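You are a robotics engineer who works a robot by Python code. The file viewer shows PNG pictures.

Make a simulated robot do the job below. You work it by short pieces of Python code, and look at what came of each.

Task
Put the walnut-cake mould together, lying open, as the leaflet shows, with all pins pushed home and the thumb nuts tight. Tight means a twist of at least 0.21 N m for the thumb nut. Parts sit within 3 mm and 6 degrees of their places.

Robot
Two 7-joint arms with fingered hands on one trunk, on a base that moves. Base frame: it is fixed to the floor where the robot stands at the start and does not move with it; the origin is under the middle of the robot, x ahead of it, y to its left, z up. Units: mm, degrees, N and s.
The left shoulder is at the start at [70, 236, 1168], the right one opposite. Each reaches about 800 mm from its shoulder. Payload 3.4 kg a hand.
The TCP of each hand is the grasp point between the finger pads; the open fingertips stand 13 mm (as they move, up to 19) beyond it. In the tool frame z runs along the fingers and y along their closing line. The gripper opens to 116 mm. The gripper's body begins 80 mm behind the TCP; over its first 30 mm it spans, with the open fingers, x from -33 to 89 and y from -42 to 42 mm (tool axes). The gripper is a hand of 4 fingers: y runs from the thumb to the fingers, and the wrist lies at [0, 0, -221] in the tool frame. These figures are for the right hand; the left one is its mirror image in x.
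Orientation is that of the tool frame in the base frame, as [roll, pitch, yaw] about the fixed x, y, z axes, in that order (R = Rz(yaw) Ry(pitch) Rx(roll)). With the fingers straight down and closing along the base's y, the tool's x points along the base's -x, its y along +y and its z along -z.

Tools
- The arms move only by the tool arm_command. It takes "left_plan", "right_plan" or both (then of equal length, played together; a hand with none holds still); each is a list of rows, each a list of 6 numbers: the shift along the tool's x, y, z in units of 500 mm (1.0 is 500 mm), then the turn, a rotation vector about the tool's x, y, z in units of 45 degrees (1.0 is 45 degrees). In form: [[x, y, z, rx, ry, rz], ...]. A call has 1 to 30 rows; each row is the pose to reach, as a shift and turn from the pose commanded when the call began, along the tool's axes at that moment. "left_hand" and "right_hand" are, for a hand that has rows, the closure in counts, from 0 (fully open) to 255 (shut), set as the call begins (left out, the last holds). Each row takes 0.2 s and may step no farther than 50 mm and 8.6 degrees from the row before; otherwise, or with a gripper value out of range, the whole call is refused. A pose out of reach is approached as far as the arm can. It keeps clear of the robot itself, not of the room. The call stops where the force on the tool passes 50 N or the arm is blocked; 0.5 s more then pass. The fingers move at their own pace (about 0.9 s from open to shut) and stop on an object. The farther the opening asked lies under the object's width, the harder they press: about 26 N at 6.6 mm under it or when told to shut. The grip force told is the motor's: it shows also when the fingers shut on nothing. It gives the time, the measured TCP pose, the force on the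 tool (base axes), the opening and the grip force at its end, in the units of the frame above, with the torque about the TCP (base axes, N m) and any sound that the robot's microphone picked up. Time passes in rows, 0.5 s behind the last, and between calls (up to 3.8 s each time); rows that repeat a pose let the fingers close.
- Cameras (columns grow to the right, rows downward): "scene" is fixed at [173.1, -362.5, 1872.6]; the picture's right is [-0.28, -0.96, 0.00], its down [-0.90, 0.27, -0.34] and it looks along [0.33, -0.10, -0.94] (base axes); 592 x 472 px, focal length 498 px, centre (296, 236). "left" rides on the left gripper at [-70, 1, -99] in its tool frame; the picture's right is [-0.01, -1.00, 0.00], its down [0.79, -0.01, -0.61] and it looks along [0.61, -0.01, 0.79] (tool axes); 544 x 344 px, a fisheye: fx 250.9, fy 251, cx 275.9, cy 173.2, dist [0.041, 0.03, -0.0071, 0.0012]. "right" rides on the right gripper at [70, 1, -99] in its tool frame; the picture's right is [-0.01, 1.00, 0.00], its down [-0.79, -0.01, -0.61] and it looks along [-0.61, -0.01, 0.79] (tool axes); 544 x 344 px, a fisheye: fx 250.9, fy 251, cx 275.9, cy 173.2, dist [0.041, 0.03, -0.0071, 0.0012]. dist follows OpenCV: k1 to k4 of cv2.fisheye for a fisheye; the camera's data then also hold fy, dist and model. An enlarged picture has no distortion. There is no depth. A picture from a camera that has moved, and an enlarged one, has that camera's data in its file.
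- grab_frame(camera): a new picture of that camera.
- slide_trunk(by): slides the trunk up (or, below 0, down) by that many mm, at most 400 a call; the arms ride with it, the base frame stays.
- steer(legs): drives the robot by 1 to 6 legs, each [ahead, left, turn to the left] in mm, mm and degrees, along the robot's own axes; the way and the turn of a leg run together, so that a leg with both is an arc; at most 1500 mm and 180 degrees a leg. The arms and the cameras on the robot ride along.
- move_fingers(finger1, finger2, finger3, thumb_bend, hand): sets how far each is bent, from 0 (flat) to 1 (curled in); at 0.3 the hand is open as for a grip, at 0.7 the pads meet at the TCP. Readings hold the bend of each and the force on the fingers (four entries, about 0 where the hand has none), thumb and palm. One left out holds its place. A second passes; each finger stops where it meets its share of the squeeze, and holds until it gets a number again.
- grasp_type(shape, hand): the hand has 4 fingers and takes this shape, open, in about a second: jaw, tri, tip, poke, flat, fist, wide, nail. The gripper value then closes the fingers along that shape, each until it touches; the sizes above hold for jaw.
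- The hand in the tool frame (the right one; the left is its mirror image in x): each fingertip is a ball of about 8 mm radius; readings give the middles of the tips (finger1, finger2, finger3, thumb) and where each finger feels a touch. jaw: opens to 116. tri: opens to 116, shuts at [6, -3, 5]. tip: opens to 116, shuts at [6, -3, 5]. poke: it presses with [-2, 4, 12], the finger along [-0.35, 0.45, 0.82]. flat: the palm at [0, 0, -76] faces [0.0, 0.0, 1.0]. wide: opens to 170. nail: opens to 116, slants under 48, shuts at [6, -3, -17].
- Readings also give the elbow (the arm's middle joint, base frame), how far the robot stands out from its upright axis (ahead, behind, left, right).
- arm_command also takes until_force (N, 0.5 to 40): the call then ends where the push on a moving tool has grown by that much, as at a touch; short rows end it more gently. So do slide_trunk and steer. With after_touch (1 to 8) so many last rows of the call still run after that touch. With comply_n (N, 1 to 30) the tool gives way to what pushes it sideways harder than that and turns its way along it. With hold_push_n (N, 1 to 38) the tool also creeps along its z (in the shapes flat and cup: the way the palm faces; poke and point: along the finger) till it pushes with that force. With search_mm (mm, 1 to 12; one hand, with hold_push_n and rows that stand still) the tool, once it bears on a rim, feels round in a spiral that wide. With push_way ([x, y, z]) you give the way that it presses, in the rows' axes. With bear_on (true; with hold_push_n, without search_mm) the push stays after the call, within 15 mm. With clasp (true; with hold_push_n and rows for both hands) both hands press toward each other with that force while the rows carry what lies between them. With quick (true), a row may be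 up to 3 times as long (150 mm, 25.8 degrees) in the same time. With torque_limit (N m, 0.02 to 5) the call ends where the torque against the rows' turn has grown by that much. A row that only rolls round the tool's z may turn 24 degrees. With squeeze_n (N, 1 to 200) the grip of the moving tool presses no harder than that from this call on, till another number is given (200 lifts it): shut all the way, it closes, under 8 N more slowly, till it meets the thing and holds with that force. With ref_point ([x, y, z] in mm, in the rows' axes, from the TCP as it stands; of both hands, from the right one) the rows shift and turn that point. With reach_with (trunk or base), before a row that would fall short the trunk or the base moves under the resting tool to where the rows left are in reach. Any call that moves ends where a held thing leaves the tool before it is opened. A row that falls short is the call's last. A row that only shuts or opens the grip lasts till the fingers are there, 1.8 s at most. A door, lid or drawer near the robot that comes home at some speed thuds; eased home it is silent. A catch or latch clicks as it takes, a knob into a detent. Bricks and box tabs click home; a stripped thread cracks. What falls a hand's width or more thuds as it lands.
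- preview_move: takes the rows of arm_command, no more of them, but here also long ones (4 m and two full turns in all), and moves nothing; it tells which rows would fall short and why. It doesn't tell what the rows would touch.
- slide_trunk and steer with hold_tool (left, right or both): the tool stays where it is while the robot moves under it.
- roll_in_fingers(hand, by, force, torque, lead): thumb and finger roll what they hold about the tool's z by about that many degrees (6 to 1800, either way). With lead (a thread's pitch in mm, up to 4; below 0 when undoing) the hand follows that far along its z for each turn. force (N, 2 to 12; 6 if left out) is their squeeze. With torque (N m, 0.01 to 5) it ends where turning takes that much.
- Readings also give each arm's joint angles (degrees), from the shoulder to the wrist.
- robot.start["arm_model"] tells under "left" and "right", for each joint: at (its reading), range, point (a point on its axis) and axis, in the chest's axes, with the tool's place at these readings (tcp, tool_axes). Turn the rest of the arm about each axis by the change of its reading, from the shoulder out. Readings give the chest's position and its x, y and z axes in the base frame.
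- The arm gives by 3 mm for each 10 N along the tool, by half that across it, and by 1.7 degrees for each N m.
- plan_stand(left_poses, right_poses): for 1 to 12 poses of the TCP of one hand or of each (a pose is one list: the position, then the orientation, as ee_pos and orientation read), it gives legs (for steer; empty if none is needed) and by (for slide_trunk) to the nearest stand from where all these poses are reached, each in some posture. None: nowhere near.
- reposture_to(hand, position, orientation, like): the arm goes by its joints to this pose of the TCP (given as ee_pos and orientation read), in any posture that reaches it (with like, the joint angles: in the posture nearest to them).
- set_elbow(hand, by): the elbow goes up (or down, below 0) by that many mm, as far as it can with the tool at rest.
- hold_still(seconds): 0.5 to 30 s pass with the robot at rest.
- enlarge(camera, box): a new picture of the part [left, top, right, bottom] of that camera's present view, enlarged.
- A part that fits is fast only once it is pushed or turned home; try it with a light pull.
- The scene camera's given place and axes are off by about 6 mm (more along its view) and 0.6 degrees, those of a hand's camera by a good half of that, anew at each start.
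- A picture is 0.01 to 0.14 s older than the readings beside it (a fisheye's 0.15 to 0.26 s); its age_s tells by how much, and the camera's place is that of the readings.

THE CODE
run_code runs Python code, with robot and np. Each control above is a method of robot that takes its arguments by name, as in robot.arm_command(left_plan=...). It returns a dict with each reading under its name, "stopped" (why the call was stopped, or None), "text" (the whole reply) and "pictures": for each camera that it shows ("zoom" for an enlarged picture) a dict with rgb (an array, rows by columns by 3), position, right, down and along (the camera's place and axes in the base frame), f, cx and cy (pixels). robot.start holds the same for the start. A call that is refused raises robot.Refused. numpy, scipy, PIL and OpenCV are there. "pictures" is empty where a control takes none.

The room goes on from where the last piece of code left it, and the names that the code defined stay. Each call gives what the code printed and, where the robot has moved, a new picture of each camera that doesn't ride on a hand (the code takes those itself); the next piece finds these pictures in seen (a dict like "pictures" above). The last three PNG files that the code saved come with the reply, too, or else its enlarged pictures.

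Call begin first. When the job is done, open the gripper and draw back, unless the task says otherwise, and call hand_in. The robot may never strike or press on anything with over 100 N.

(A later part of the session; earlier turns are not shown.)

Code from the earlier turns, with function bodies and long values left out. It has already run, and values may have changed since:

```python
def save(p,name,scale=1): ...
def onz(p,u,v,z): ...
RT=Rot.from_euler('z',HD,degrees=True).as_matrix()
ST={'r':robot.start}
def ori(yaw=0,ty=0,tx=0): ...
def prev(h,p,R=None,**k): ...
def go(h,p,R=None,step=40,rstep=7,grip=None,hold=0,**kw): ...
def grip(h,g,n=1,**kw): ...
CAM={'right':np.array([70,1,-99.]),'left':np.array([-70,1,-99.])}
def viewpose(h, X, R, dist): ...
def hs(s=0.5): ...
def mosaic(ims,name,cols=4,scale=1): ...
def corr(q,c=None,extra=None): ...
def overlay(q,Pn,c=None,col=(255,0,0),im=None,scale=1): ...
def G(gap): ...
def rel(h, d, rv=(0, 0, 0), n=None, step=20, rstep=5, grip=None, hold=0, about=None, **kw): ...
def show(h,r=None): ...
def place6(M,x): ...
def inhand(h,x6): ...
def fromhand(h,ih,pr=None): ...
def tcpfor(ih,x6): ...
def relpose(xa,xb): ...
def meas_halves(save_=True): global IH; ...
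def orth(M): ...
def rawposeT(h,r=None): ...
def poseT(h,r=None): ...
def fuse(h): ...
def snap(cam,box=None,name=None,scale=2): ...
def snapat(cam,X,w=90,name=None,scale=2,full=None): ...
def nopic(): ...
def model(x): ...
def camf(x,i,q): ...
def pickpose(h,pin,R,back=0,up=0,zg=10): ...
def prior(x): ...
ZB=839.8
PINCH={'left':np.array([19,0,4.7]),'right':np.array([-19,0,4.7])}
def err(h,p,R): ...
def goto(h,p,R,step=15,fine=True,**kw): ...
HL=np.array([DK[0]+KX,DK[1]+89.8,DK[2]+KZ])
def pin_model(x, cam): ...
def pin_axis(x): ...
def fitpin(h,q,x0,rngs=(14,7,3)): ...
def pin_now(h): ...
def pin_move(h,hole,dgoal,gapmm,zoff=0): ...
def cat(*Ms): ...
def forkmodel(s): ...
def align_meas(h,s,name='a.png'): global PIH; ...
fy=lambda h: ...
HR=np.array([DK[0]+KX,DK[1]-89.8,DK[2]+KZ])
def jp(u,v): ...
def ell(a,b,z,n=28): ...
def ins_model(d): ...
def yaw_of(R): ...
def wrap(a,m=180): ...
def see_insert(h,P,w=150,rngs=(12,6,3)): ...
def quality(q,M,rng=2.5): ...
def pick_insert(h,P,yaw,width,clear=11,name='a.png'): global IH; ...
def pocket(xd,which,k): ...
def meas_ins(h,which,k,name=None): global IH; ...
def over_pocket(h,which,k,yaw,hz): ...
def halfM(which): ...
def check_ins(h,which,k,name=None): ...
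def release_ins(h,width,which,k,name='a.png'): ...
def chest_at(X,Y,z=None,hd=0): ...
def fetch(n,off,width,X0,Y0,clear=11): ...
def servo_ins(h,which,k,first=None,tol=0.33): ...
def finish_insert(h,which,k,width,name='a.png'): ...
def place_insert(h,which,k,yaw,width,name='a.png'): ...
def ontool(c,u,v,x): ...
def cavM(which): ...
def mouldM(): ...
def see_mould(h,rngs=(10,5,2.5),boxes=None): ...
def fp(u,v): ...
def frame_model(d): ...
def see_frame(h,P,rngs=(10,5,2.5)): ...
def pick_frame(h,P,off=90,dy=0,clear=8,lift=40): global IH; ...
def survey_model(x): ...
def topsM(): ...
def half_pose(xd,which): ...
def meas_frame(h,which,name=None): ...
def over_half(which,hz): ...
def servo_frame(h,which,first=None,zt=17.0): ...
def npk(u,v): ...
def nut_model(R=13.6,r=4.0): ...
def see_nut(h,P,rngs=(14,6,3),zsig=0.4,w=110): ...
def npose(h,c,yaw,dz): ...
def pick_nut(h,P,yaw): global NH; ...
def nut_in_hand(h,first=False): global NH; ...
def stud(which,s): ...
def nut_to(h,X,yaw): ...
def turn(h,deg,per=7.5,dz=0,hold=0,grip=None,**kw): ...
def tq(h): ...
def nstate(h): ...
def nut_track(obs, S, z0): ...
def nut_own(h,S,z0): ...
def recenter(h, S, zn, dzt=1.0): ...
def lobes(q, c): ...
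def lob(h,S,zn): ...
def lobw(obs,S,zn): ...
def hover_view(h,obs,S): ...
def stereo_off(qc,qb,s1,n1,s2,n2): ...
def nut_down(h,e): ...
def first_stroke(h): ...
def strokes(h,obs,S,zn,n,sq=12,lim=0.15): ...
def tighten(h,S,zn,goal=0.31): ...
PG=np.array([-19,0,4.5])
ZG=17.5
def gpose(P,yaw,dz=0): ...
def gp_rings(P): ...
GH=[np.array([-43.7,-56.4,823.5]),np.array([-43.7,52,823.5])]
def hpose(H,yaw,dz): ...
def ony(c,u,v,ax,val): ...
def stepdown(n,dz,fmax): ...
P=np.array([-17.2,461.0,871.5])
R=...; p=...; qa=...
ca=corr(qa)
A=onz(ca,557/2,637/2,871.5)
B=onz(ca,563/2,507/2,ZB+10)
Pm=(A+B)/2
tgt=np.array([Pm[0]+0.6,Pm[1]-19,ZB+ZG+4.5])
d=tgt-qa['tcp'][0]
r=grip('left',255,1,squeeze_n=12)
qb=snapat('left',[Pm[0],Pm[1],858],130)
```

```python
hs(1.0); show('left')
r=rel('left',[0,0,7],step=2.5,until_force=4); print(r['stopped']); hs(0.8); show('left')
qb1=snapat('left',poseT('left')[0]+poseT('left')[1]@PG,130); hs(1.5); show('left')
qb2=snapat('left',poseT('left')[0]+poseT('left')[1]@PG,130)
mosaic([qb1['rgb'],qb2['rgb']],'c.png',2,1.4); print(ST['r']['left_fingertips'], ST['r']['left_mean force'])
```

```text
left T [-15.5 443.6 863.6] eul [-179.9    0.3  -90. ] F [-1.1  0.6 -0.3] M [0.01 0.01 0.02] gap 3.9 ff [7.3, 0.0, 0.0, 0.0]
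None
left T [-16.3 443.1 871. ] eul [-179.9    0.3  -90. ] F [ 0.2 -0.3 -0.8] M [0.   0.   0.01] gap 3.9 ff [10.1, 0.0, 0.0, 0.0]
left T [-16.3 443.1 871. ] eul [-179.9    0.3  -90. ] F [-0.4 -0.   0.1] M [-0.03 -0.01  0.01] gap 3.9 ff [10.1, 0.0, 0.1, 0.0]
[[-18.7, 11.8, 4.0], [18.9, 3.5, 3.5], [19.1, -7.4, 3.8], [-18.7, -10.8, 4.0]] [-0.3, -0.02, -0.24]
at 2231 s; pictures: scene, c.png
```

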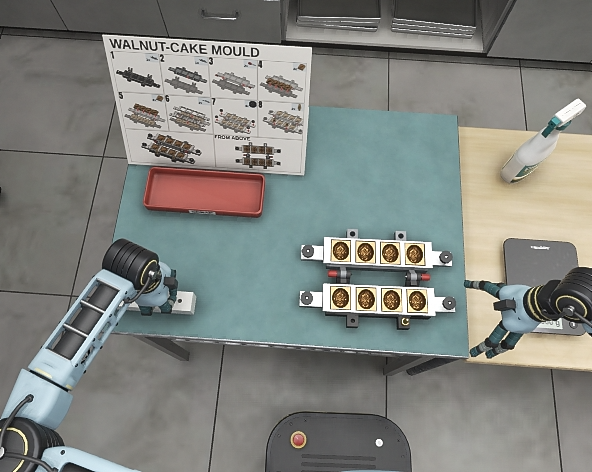

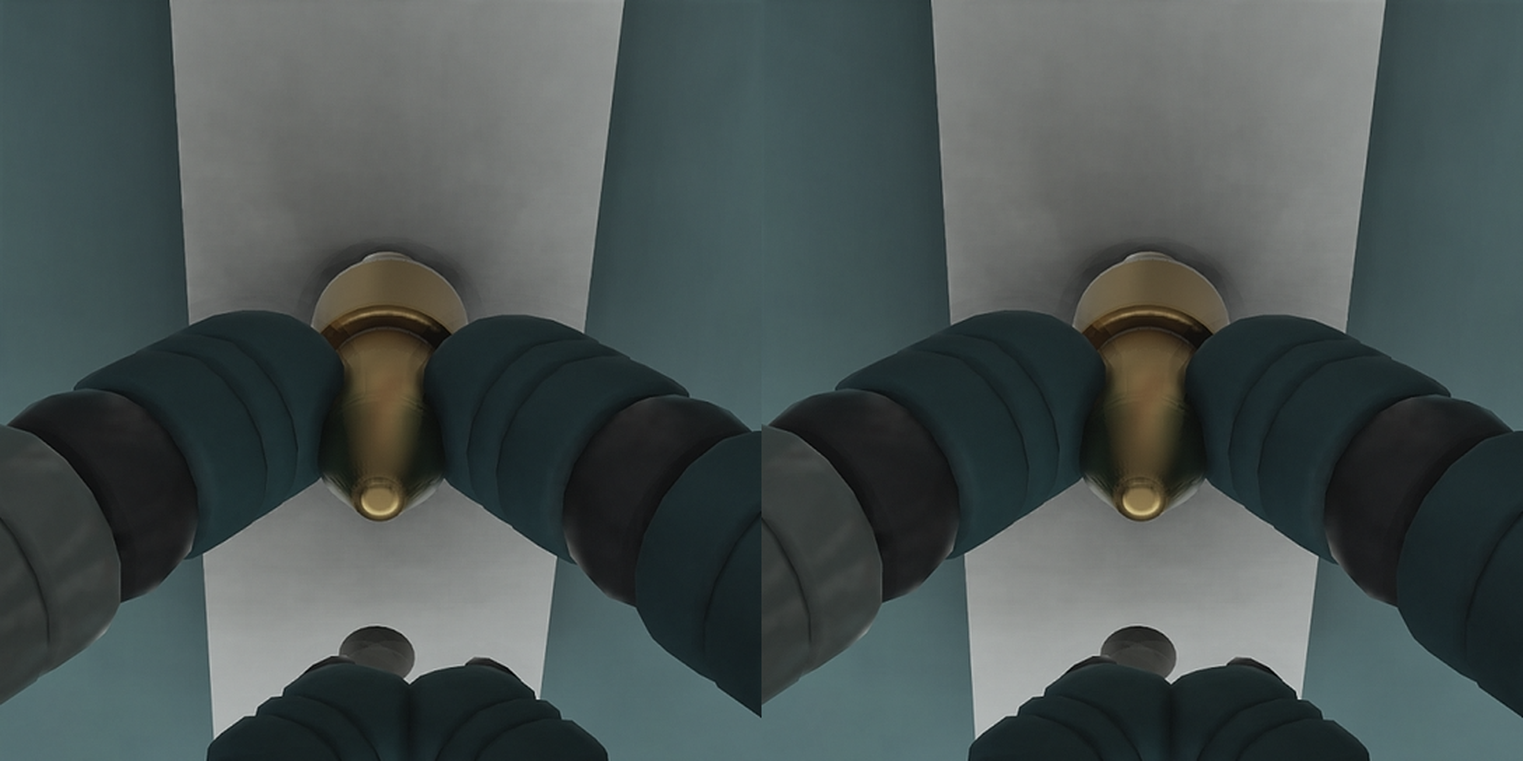

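```python
r=rel('left',[0,0,15],step=4,until_force=4); print(r['stopped'])
assert not r['stopped']
r=rel('left',[0,0,65],step=15); hs(0.5); show('left')
p,R=hpose(GH[1],0,100); r=go('left',p,R,step=30,rstep=6); print(r['stopped']); hs(0.5); show('left')
Rv=ori(90,-22); pv=viewpose('right',GH[1]+[0,0,12],Rv,272); print(pv); r=go('right',pv,Rv,step=20,until_force=5); print(r['stopped']); hs(0.5); show('right')
p,R=hpose(GH[1],0,25); r=goto('left',p,R,step=15,until_force=3); print(r['stopped']); show('left')
qc=snapat('left',GH[1]+[0,0,22],140); qb=snapat('right',GH[1]+[0,0,18],70)
mosaic([qc['rgb'],qb['rgb']],'c.png',2,1.4)
```

```text
None
left T [-16.5 443.  950.1] eul [-179.9    0.3  -90. ] F [-0.  -0.6 -0.2] M [-0.01 -0.    0.04] gap 3.9 ff [10.3, 0.0, 0.0, 0.0]
None
left T [-63.5  52.1 947.9] eul [-179.8   -0.2  179.8] F [ 0.9 -0.1 -0.6] M [-0.05  0.02 -0.02] gap 4.0 ff [10.2, 0.1, 0.0, 0.0]
[-45.42 -80.34 907.01]
None
right T [-44.9 -79.5 908.3] eul [179.9  21.9 -89.9] F [0.  0.  1.5] M [-0.01 -0.    0.02] gap 115.4 ff [0.0, 0.0, 0.1, 0.0]
None
left T [-60.6  52.9 870.3] eul [-179.9    0.3 -179.7] F [-0.5 -0.1 -0.6] M [-0.01  0.02 -0.02] gap 3.9 ff [10.2, 0.1, 0.0, 0.1]
at 2249 s; pictures: scene, c.png
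```

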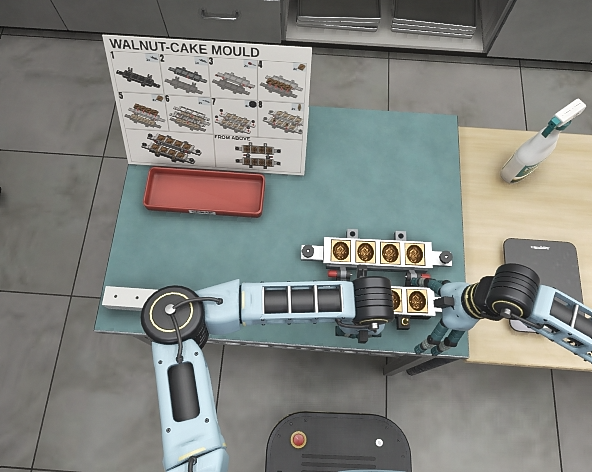

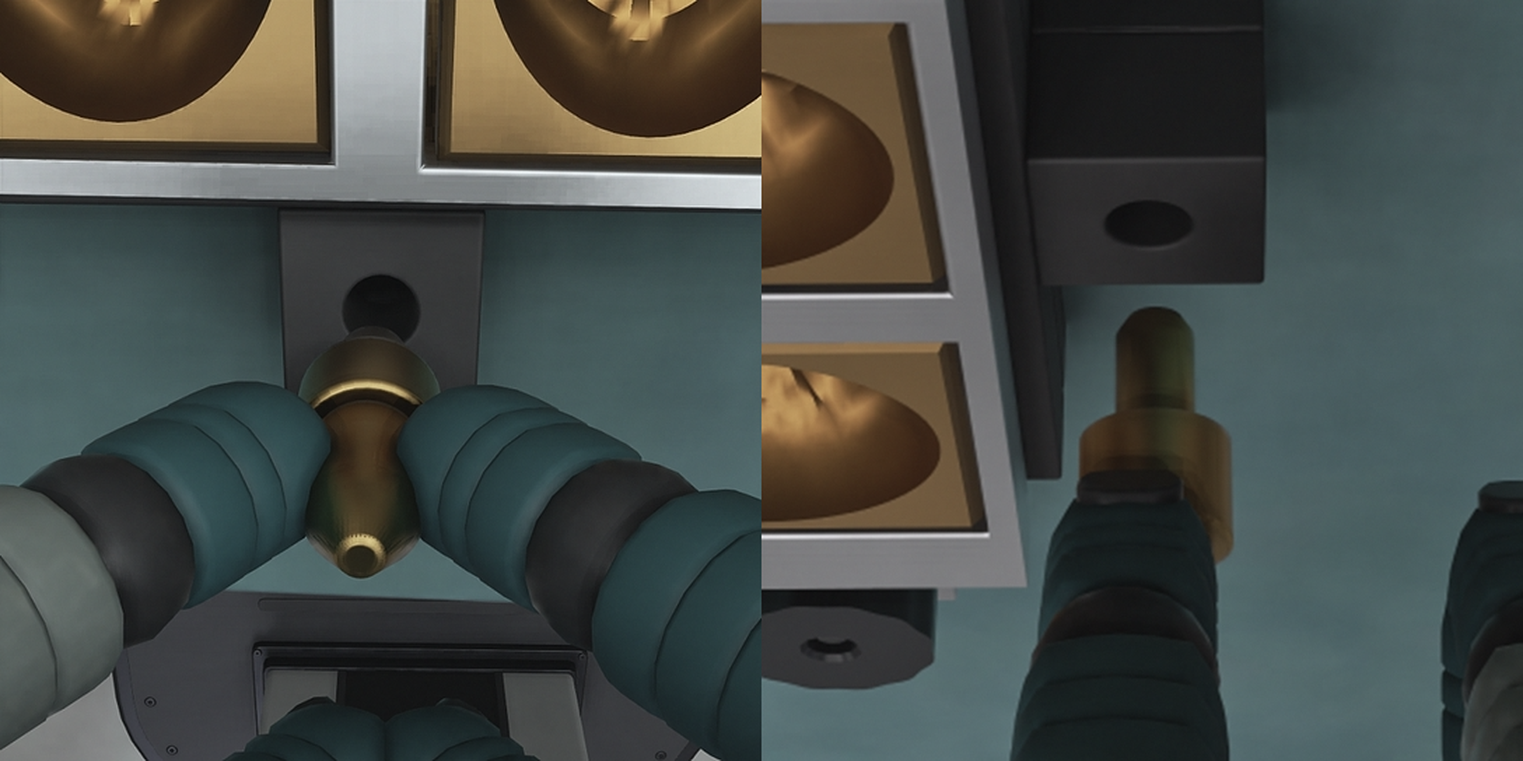

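```python
d,st=stereo_off(qc,qb,(381,312),(375,348),(1149,223),(1155,322))
tip=st+d
print('nose',ony(corr(qc),361/1.4,556/1.4,0,tip[0]),'collar',ony(corr(qc),369/1.4,435/1.4,0,tip[0]))
r=rel('left',[-d[0],-d[1],-(d[2]-4)],step=4,until_force=2.5); print(r['stopped']); hs(0.6); show('left')
qc=snapat('left',GH[1]+[0,0,18],130); qb=snapat('right',GH[1]+[0,0,12],60)
mosaic([qc['rgb'],qb['rgb']],'c.png',2,1.4)
```

```text
(array([-43.18,  52.47, 822.64]), [0.5136783621669224, 0.5136783621669695]) (array([-43.6,  53.1, 834. ]), [0.7893163187911353, 0.7893163187911556]) [-0.41  0.63 11.36]
nose [-43.6   53.43 879.53] collar [-43.6   53.19 855.35]
None
left T [-61.5  51.3 862.8] eul [-179.9    0.3 -179.7] F [-0.3  0.3 -0.4] M [0.   0.   0.02] gap 3.9 ff [10.3, 0.1, 0.0, 0.0]
at 2250 s; pictures: scene, c.png
```

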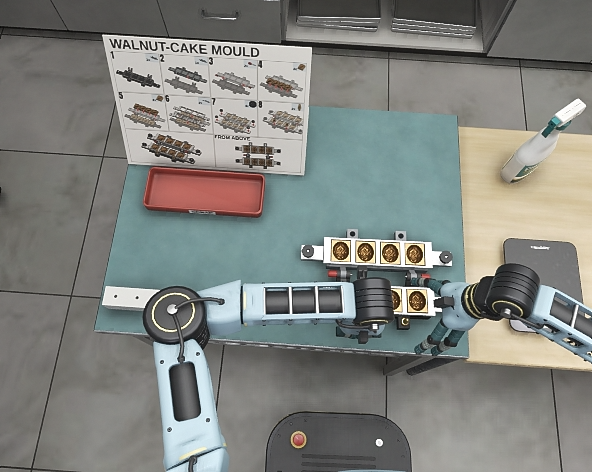

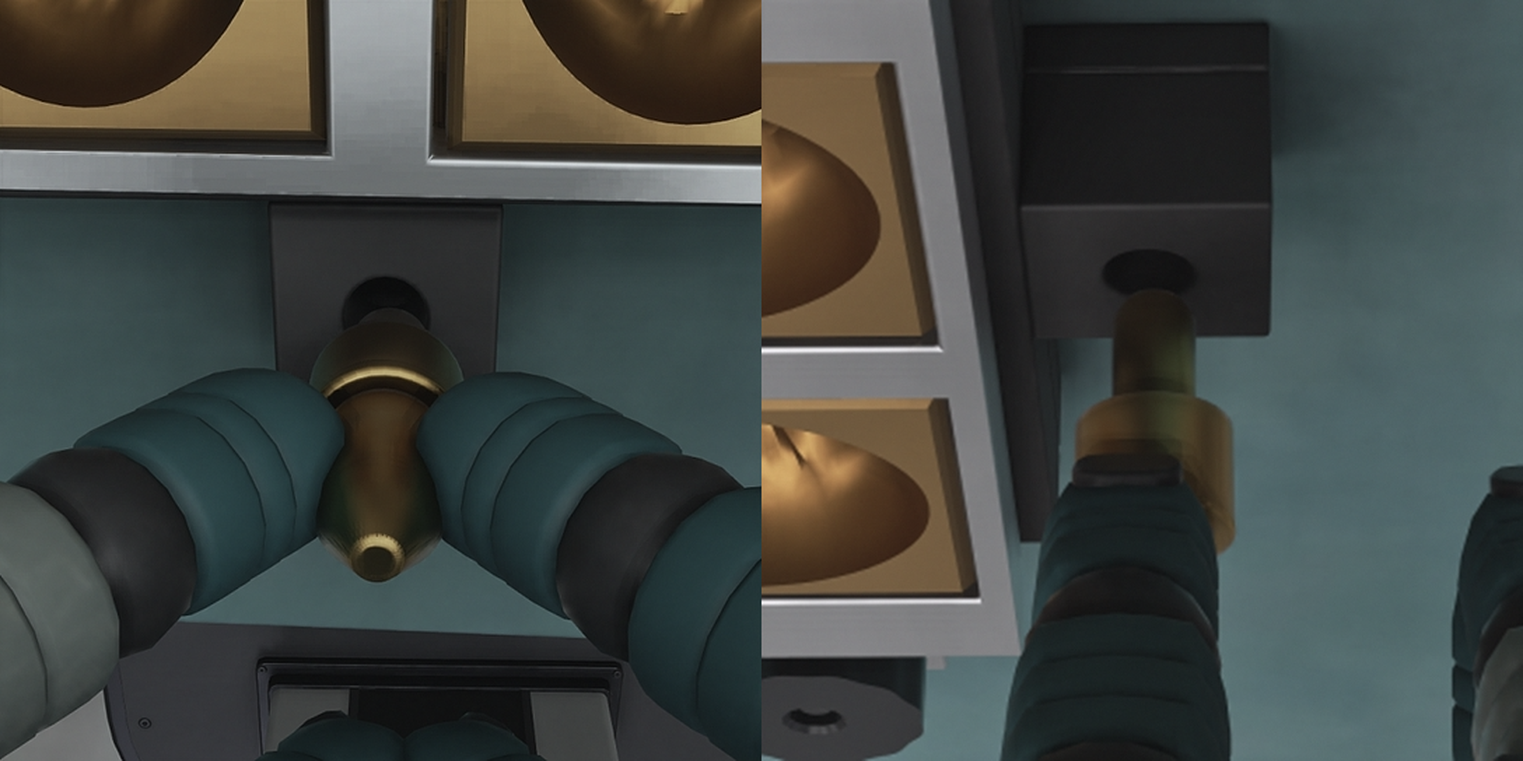

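```python
r=rel('left',[0.55,0.2,-2],n=2,hold=1); hs(0.5)
qb0=snapat('right',GH[1]+[0,0,12],60)
stepdown(7,1.5,3.5)
hs(0.5)
qc=snapat('left',GH[1]+[0,0,18],130); qb=snapat('right',GH[1]+[0,0,12],60)
mosaic([qb0['rgb'],qc['rgb'],qb['rgb']],'c.png',3,1.0)
```

```text
0 [-60.4  52.  858.2] [-0.33 -0.3   0.2 ] 10.4 None []
1 [-60.   52.7 858.5] [ 0.09  0.1  -0.27] 10.5 None []
2 [-61.2  51.6 856.4] [-0.01  0.07 -0.39] 10.7 None []
3 [-61.7  53.  856.6] [0.32 0.09 1.09] 10.9 None []
4 [-61.5  52.8 854. ] [-0.34 -0.13  1.96] 11.2 None []
5 [-61.3  51.3 853.9] [-0.    0.39  3.38] 11.7 None []
6 [-60.8  51.6 852. ] [ 0.61 -0.27  2.13] 11.6 None []
at 2260 s; pictures: scene, c.png
```

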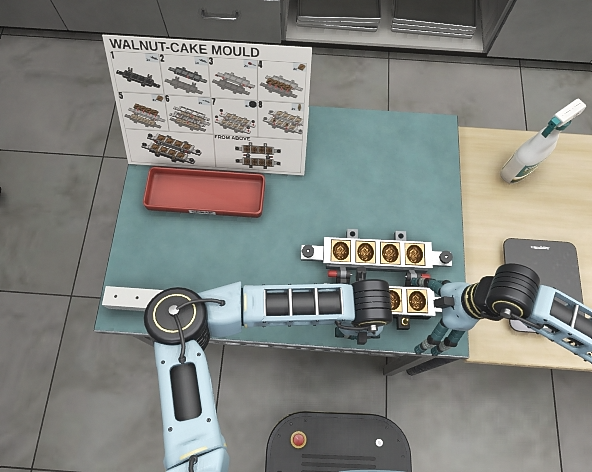

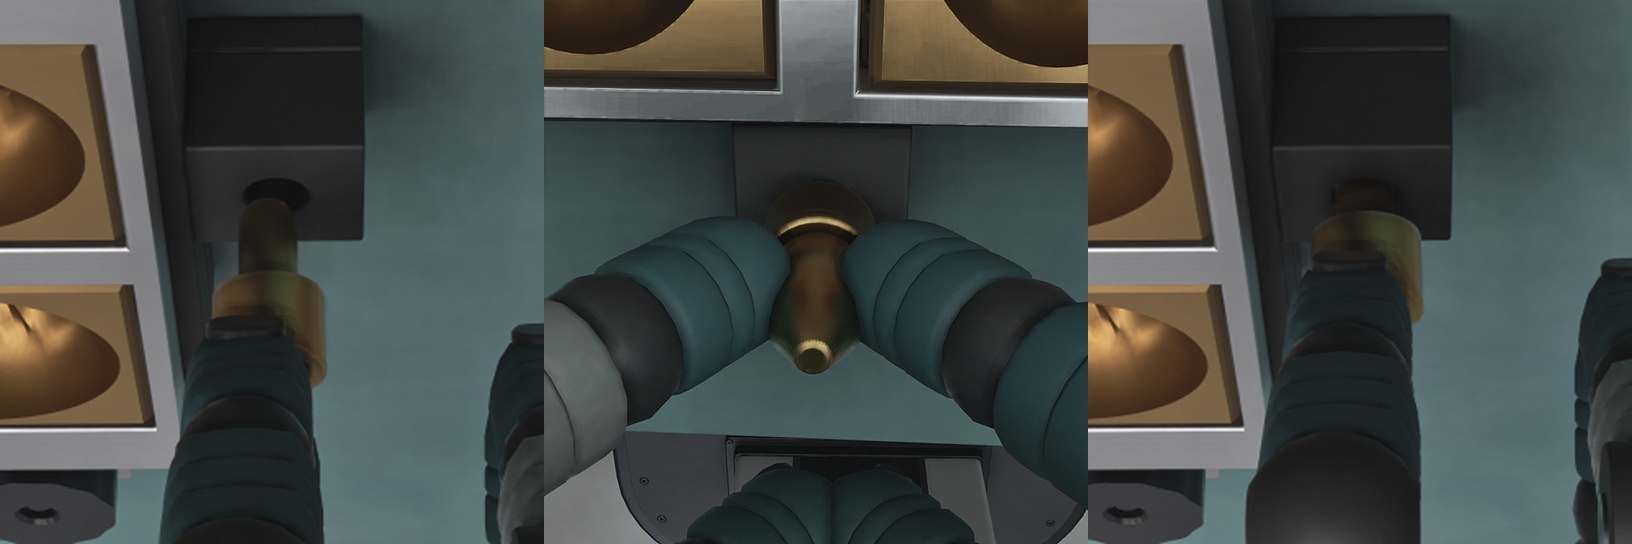

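```python
stepdown(3,1.3,4.5)
r=rel('left',[0,0,2],n=1,hold=2); print((np.array(r['left_mean force'])@RT).round(2))
r=grip('left',G(20),2); hs(0.5); show('left')
r=rel('left',[-2.0,0,-1.5],n=2,hold=1); hs(0.5); show('left')
qc=snapat('left',GH[1]+[0,0,18],130); qb=snapat('right',GH[1]+[0,0,12],60)
mosaic([qc['rgb'],qb['rgb']],'c.png',2,1.4)
```

```text
0 [-60.1  51.7 850.6] [ 0.58 -0.12  3.76] 11.8 None []
1 [-60.9  51.8 849.1] [0.09 0.23 4.63] 11.9 None []
[-0.01 -0.41  2.65]
left T [-61.1  51.6 849. ] eul [-179.9    0.3 -179.7] F [ 0.5  0.4 -0.2] M [0.01 0.03 0.  ] gap 22.3 ff [0.0, 0.0, 0.0, 0.0]
left T [-63.6  51.2 848.2] eul [-179.9    0.3 -179.7] F [-0.1 -0.3 -0.1] M [-0.01  0.02  0.01] gap 22.3 ff [0.0, 0.0, 0.0, 0.0]
at 2266 s; pictures: scene, c.png
```

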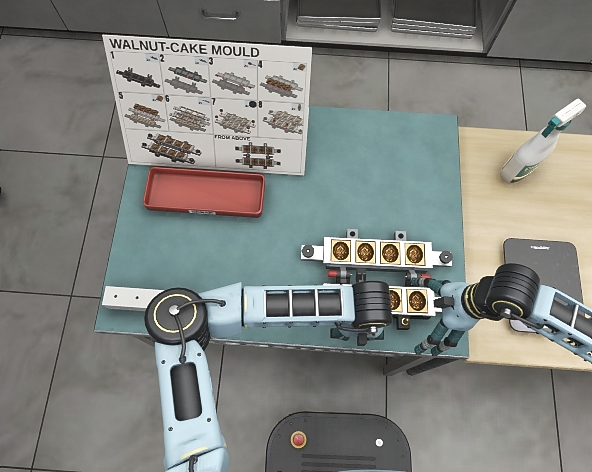

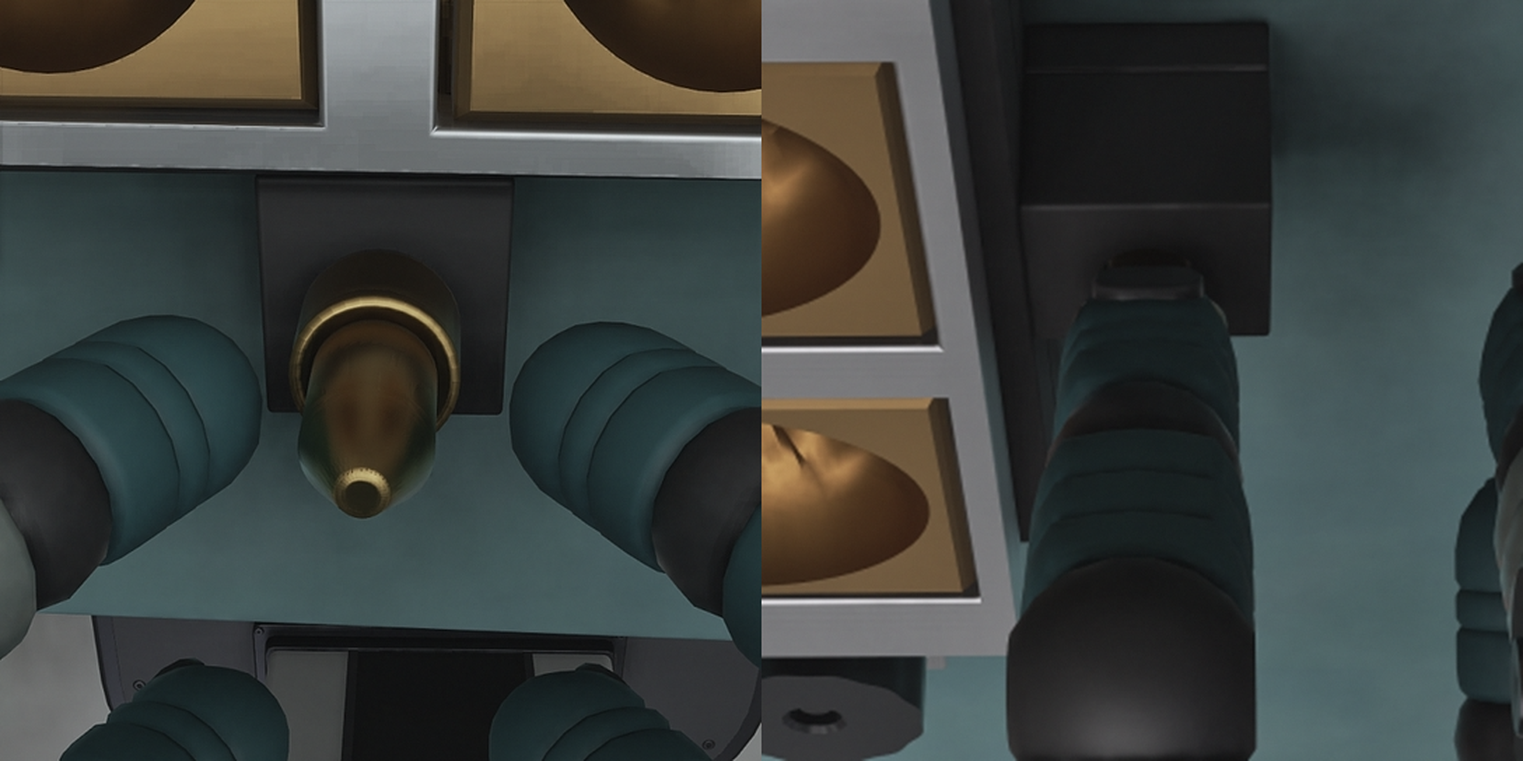

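```python
r=grip('left',255,2,squeeze_n=18); hs(1.5); show('left'); print(np.array(ST['r']['left_mean force'])@RT)
stepdown(14,1.2,16)
hs(0.5)
qc=snapat('left',GH[1]+[0,0,18],130); qb=snapat('right',GH[1]+[0,0,12],60)
mosaic([qc['rgb'],qb['rgb']],'c.png',2,1.4)
```

```text
left T [-63.7  51.3 848.1] eul [-179.9    0.3 -179.7] F [0.1 0.3 0.9] M [ 0.01 -0.01  0.  ] gap 4.7 ff [6.5, 0.0, 0.0, 0.0]
[-0.33  0.4   0.12]
0 [-62.7  51.4 847.8] [-0.13 -0.24  2.54] 16.3 None []
1 [-62.7  51.6 847.4] [-0.48 -0.33  3.45] 15.6 None []
2 [-63.1  51.7 847.6] [-0.55  0.73  5.52] 17.4 None []
3 [-63.9  51.2 846.6] [-0.71  0.66  7.34] 17.7 None []
4 [-63.5  51.  846.1] [-0.88  0.73  7.9 ] 18.9 None []
5 [-64.   51.  844.4] [-0.98  0.42  9.54] 19.1 None []
6 [-63.1  52.1 843. ] [-0.88  1.04  9.63] 19.2 None []
7 [-63.2  51.7 841.6] [-1.14  0.72  8.01] 18.6 None []
TXT: heard: snap
8 [-63.3  51.6 842.5] [-1.27  0.16  8.12] 18.3 None ['heard: snap']
9 [-63.2  51.7 842.3] [-2.93  0.38 10.25] 19.2 None []
10 [-63.2  52.2 840.3] [-2.94  1.07 13.22] 21.0 None []
at 2280 s; pictures: scene, c.png
```

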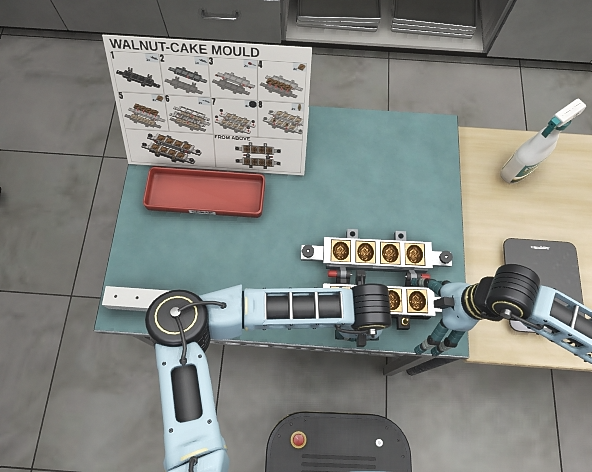

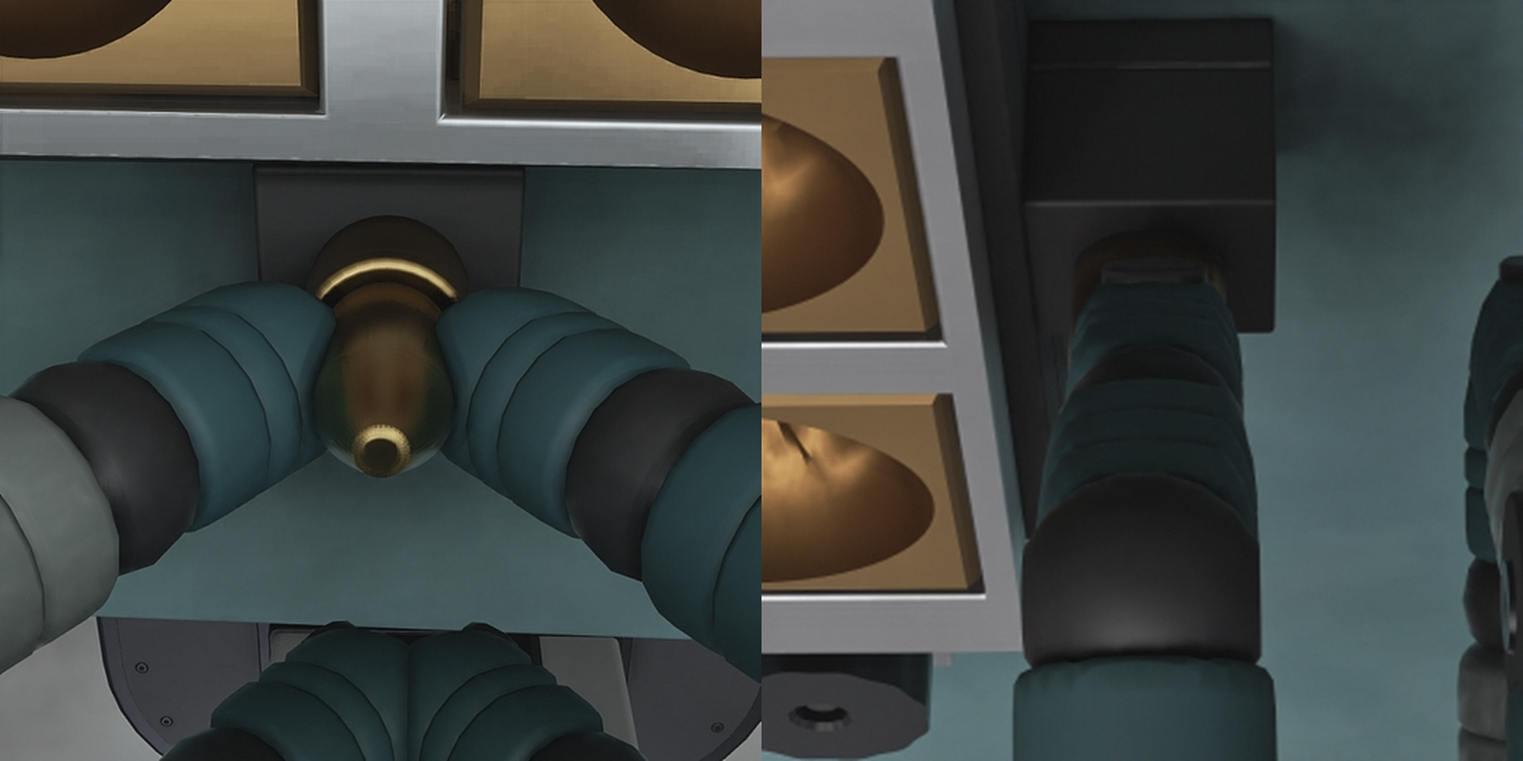

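```python
for dz in (2.5,2,1.2,1.0,1.0,1.0,1.0):
    r=rel('left',[0,0,dz],n=1,hold=3); mf=np.array(r['left_mean force'])@RT; print(poseT('left')[0].round(1),mf.round(2),r['left_finger forces'][0])
    if mf[2]<-1.5: break
hs(0.5); qb1=snapat('right',GH[1]+[0,0,12],60)
r=rel('left',[0,0,-1.2],n=1,hold=2); print((np.array(r['left_mean force'])@RT).round(2))
r=grip('left',G(26),2); hs(0.5); show('left')
r=rel('left',[0,0,50],step=8,until_force=4); print(r['stopped']); hs(0.5); show('left')
qc=snapat('left',GH[1]+[0,0,18],110); qb=snapat('right',GH[1]+[0,0,12],60)
mosaic([qb1['rgb'],qb['rgb'],qc['rgb']],'c.png',3,1.0)
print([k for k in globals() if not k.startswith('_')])
```

```text
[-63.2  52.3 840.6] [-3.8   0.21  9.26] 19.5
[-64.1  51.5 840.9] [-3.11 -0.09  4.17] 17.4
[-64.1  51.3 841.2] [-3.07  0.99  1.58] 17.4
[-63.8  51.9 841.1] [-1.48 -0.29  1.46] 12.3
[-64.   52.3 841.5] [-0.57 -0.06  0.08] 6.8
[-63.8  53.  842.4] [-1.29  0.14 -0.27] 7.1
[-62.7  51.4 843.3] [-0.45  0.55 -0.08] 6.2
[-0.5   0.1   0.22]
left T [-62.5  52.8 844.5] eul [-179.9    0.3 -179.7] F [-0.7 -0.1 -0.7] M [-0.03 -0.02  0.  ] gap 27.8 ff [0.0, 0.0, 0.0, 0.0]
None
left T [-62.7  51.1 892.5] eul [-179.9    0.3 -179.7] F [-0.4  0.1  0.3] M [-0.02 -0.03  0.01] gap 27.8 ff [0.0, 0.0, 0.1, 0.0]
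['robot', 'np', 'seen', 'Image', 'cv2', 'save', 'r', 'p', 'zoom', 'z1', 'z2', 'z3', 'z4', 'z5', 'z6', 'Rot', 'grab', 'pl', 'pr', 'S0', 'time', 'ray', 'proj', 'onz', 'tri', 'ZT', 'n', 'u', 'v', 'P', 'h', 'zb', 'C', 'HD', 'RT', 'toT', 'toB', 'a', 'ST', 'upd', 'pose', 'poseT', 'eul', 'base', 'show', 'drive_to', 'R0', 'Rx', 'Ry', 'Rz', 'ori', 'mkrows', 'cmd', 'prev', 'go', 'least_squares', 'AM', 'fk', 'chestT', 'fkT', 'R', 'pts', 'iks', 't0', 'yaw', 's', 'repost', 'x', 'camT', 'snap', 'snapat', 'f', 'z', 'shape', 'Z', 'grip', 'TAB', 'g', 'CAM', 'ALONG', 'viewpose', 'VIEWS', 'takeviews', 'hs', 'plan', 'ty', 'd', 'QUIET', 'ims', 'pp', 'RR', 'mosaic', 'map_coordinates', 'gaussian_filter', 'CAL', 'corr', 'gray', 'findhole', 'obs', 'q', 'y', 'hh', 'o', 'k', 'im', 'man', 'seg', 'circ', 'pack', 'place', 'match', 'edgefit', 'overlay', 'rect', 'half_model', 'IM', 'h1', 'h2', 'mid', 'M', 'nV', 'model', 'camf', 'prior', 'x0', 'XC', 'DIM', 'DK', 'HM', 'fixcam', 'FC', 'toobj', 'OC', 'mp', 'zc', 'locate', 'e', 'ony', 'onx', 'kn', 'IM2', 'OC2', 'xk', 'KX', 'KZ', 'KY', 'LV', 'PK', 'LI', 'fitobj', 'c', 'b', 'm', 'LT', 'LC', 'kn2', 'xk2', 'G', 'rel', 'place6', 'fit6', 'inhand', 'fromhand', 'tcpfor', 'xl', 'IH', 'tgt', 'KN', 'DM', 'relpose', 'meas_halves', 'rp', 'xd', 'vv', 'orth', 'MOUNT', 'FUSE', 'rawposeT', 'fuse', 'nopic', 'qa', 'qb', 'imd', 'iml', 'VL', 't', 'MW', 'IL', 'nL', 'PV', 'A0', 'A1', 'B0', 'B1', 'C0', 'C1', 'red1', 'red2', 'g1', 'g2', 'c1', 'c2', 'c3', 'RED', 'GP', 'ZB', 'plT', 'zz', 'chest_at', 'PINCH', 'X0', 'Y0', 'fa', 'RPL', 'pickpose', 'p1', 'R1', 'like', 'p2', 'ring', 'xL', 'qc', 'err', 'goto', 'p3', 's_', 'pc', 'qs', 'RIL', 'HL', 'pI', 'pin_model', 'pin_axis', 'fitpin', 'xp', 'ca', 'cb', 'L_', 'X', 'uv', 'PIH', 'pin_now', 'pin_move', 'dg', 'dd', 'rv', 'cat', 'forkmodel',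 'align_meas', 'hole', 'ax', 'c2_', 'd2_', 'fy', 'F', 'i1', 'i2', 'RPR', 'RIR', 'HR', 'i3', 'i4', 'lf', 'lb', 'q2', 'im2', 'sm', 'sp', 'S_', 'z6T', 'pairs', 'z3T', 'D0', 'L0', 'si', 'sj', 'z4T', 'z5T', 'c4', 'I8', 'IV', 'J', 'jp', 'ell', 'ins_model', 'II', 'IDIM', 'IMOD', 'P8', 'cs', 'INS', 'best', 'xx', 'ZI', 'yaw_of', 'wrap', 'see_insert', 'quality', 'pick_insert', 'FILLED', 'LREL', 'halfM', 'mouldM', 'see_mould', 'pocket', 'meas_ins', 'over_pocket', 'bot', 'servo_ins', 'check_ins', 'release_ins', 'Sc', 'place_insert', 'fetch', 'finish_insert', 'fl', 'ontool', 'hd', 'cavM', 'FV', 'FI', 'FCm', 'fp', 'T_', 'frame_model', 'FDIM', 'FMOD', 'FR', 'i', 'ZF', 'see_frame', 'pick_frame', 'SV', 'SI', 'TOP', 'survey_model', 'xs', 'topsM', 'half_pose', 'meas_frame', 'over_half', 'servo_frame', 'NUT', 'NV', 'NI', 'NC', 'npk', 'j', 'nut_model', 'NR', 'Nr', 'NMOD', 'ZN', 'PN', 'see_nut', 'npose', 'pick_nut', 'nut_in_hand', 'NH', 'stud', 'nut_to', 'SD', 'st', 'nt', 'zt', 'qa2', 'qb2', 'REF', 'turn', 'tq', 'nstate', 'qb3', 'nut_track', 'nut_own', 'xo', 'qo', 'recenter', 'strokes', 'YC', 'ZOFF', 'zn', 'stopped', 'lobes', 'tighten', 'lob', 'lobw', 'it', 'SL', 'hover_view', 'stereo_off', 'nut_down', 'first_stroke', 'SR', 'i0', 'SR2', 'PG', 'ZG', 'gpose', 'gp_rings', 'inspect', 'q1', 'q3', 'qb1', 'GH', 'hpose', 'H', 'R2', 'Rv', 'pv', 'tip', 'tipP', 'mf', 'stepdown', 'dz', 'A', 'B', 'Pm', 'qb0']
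at 2294 s; pictures: scene, c.png
```

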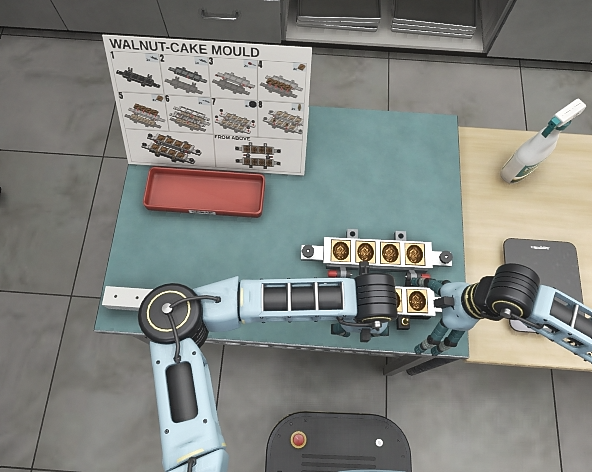

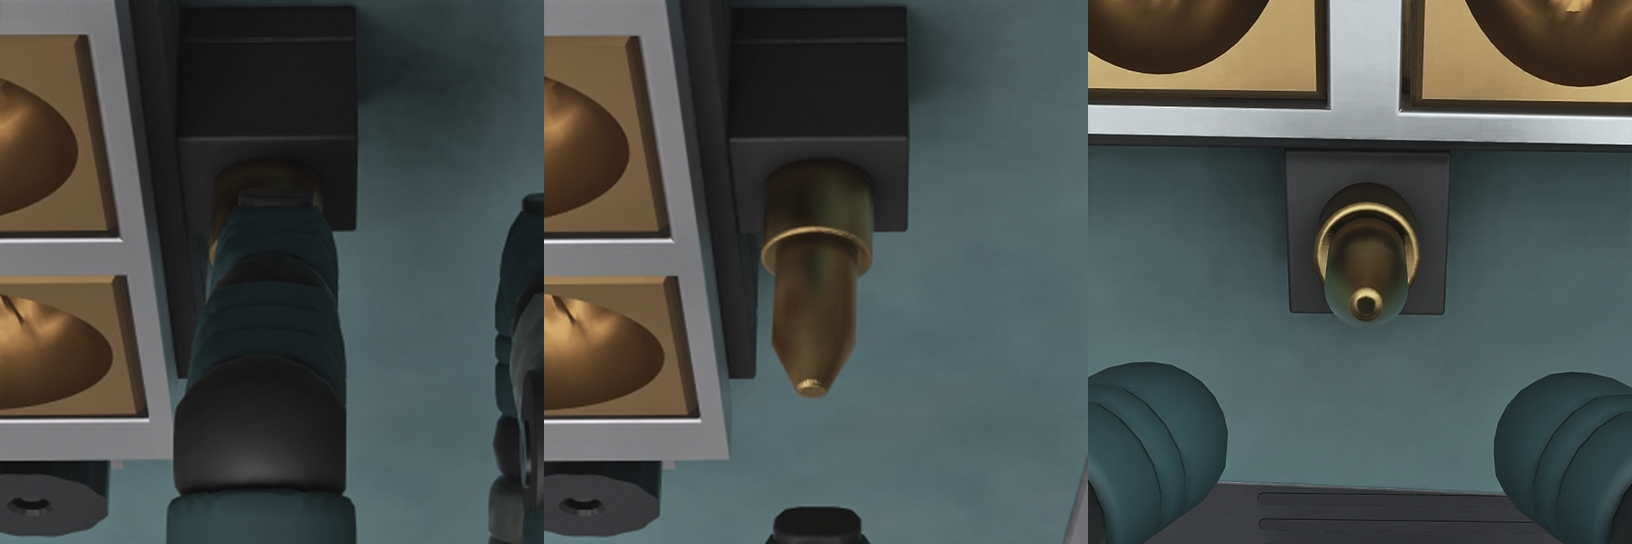

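```python
r=rel('left',[0,0,50],step=20); r=rel('right',[0,-60,40],step=20); hs(0.5)
# look straight down on each hinge
Rl=ori(90,15); pl_=viewpose('left',HL+[0,0,0],Rl,190); print(pl_,pl_+Rl@CAM['left'],prev('left',pl_,Rl))
Rl2=ori(90,-15); pl2=viewpose('left',HL+[0,0,0],Rl2,190); print(pl2,pl2+Rl2@CAM['left'],prev('left',pl2,Rl2))
for ty in (15,-15):
    Rr=ori(90,ty); pr_=viewpose('right',HR,Rr,190); print(ty,pr_,pr_+Rr@CAM['right'],prev('right',pr_,Rr))
print(HL,HR,PINCH)
qs=snapat('scene',(HL+HR)/2,130,'a.png',2)
```

```text
[ 52.47 144.76 872.18] [ 51.47 238.   949.69] every row is in reach
left fingertips at the last pose, as now bent (base frame): [[430.0, -458.0, 862.0], [419.0, -493.0, 872.0], [459.0, -506.0, 872.0], [471.0, -472.0, 863.0]]
[ 52.47 118.31 895.94] [  51.47  160.3  1009.68] every row is in reach
left fingertips at the last pose, as now bent (base frame): [[423.0, -480.0, 896.0], [412.0, -515.0, 886.0], [452.0, -529.0, 886.0], [463.0, -495.0, 897.0]]
15 [  52.47 -123.51  895.94] [  51.47 -165.5  1009.68] every row is in reach
right fingertips at the last pose, as now bent (base frame): [[294.0, -732.0, 897.0], [306.0, -698.0, 886.0], [431.0, -740.0, 887.0], [420.0, -774.0, 896.0]]
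-15 [  52.47 -149.96  872.18] [  51.47 -243.2   949.69] every row is in reach
right fingertips at the last pose, as now bent (base frame): [[287.0, -756.0, 863.0], [298.0, -720.0, 872.0], [423.0, -762.0, 873.0], [412.0, -796.0, 863.0]]
[ 53.37  87.2  834.7 ] [ 53.37 -92.4  834.7 ] {'left': array([19. ,  0. ,  4.7]), 'right': array([-19. ,   0. ,   4.7])}
at 2297 s; pictures: scene, a.png
```

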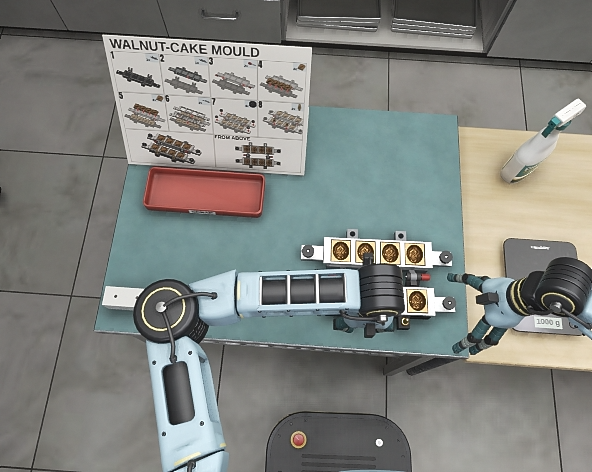

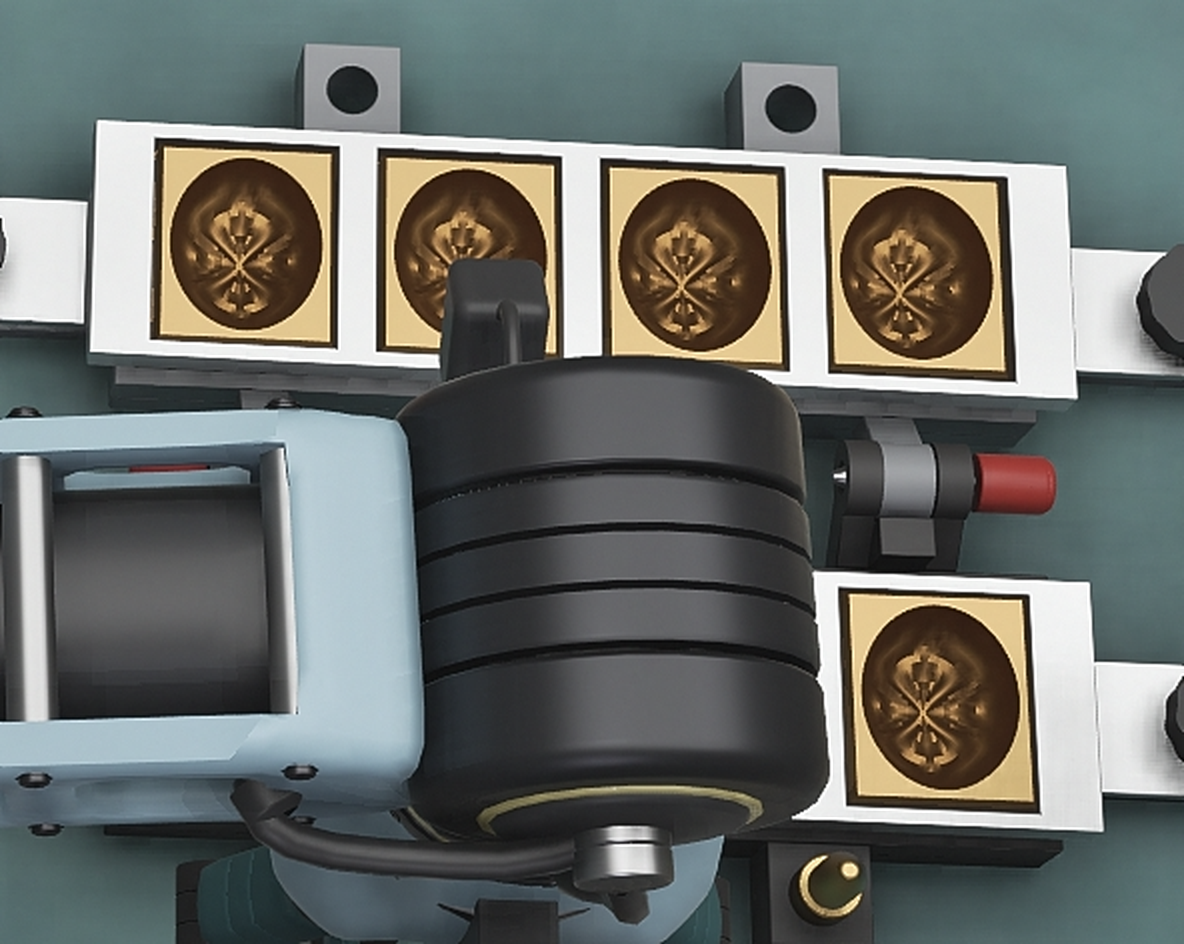

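```python
R=ori(0); pL=viewpose('left',HL,R,190)+[0,0,10]; print(pL,prev('left',pL,R))
r=go('left',pL,R,step=20,until_force=5); print(r['stopped']); hs(0.5)
qL=snapat('left',HL+[0,-6,0],100)
r=go('left',pL+[0,60,40],R,step=20); 
pR=viewpose('right',HR,ori(10),190)+[0,0,10]; print(pR,prev('right',pR,ori(10)))
pR=viewpose('right',HR,R,190)+[0,0,10]; print(pR,prev('right',pR,R))
r=go('right',pR+[0,0,30],R,step=25,grip=G(24),squeeze_n=200); r=go('right',pR,R,step=15,until_force=5); print(r['stopped']); hs(0.5)
qR=snapat('right',HR+[0,6,0],100)
mosaic([qL['rgb'],qR['rgb']],'c.png',2,1.6)
```

```text
[ 99.27  88.1  895.8 ] every row is in reach
left fingertips at the last pose, as now bent (base frame): [[497.0, -535.0, 890.0], [461.0, -524.0, 891.0], [447.0, -563.0, 891.0], [482.0, -575.0, 891.0]]
None
[  8.01 -99.48 895.8 ] every row is in reach
right fingertips at the last pose, as now bent (base frame): [[317.0, -631.0, 891.0], [355.0, -637.0, 890.0], [336.0, -767.0, 890.0], [299.0, -762.0, 890.0]]
[  7.47 -91.5  895.8 ] every row is in reach
right fingertips at the last pose, as now bent (base frame): [[331.0, -623.0, 891.0], [368.0, -635.0, 890.0], [326.0, -760.0, 890.0], [291.0, -748.0, 890.0]]
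None
at 2312 s; pictures: scene, c.png
```

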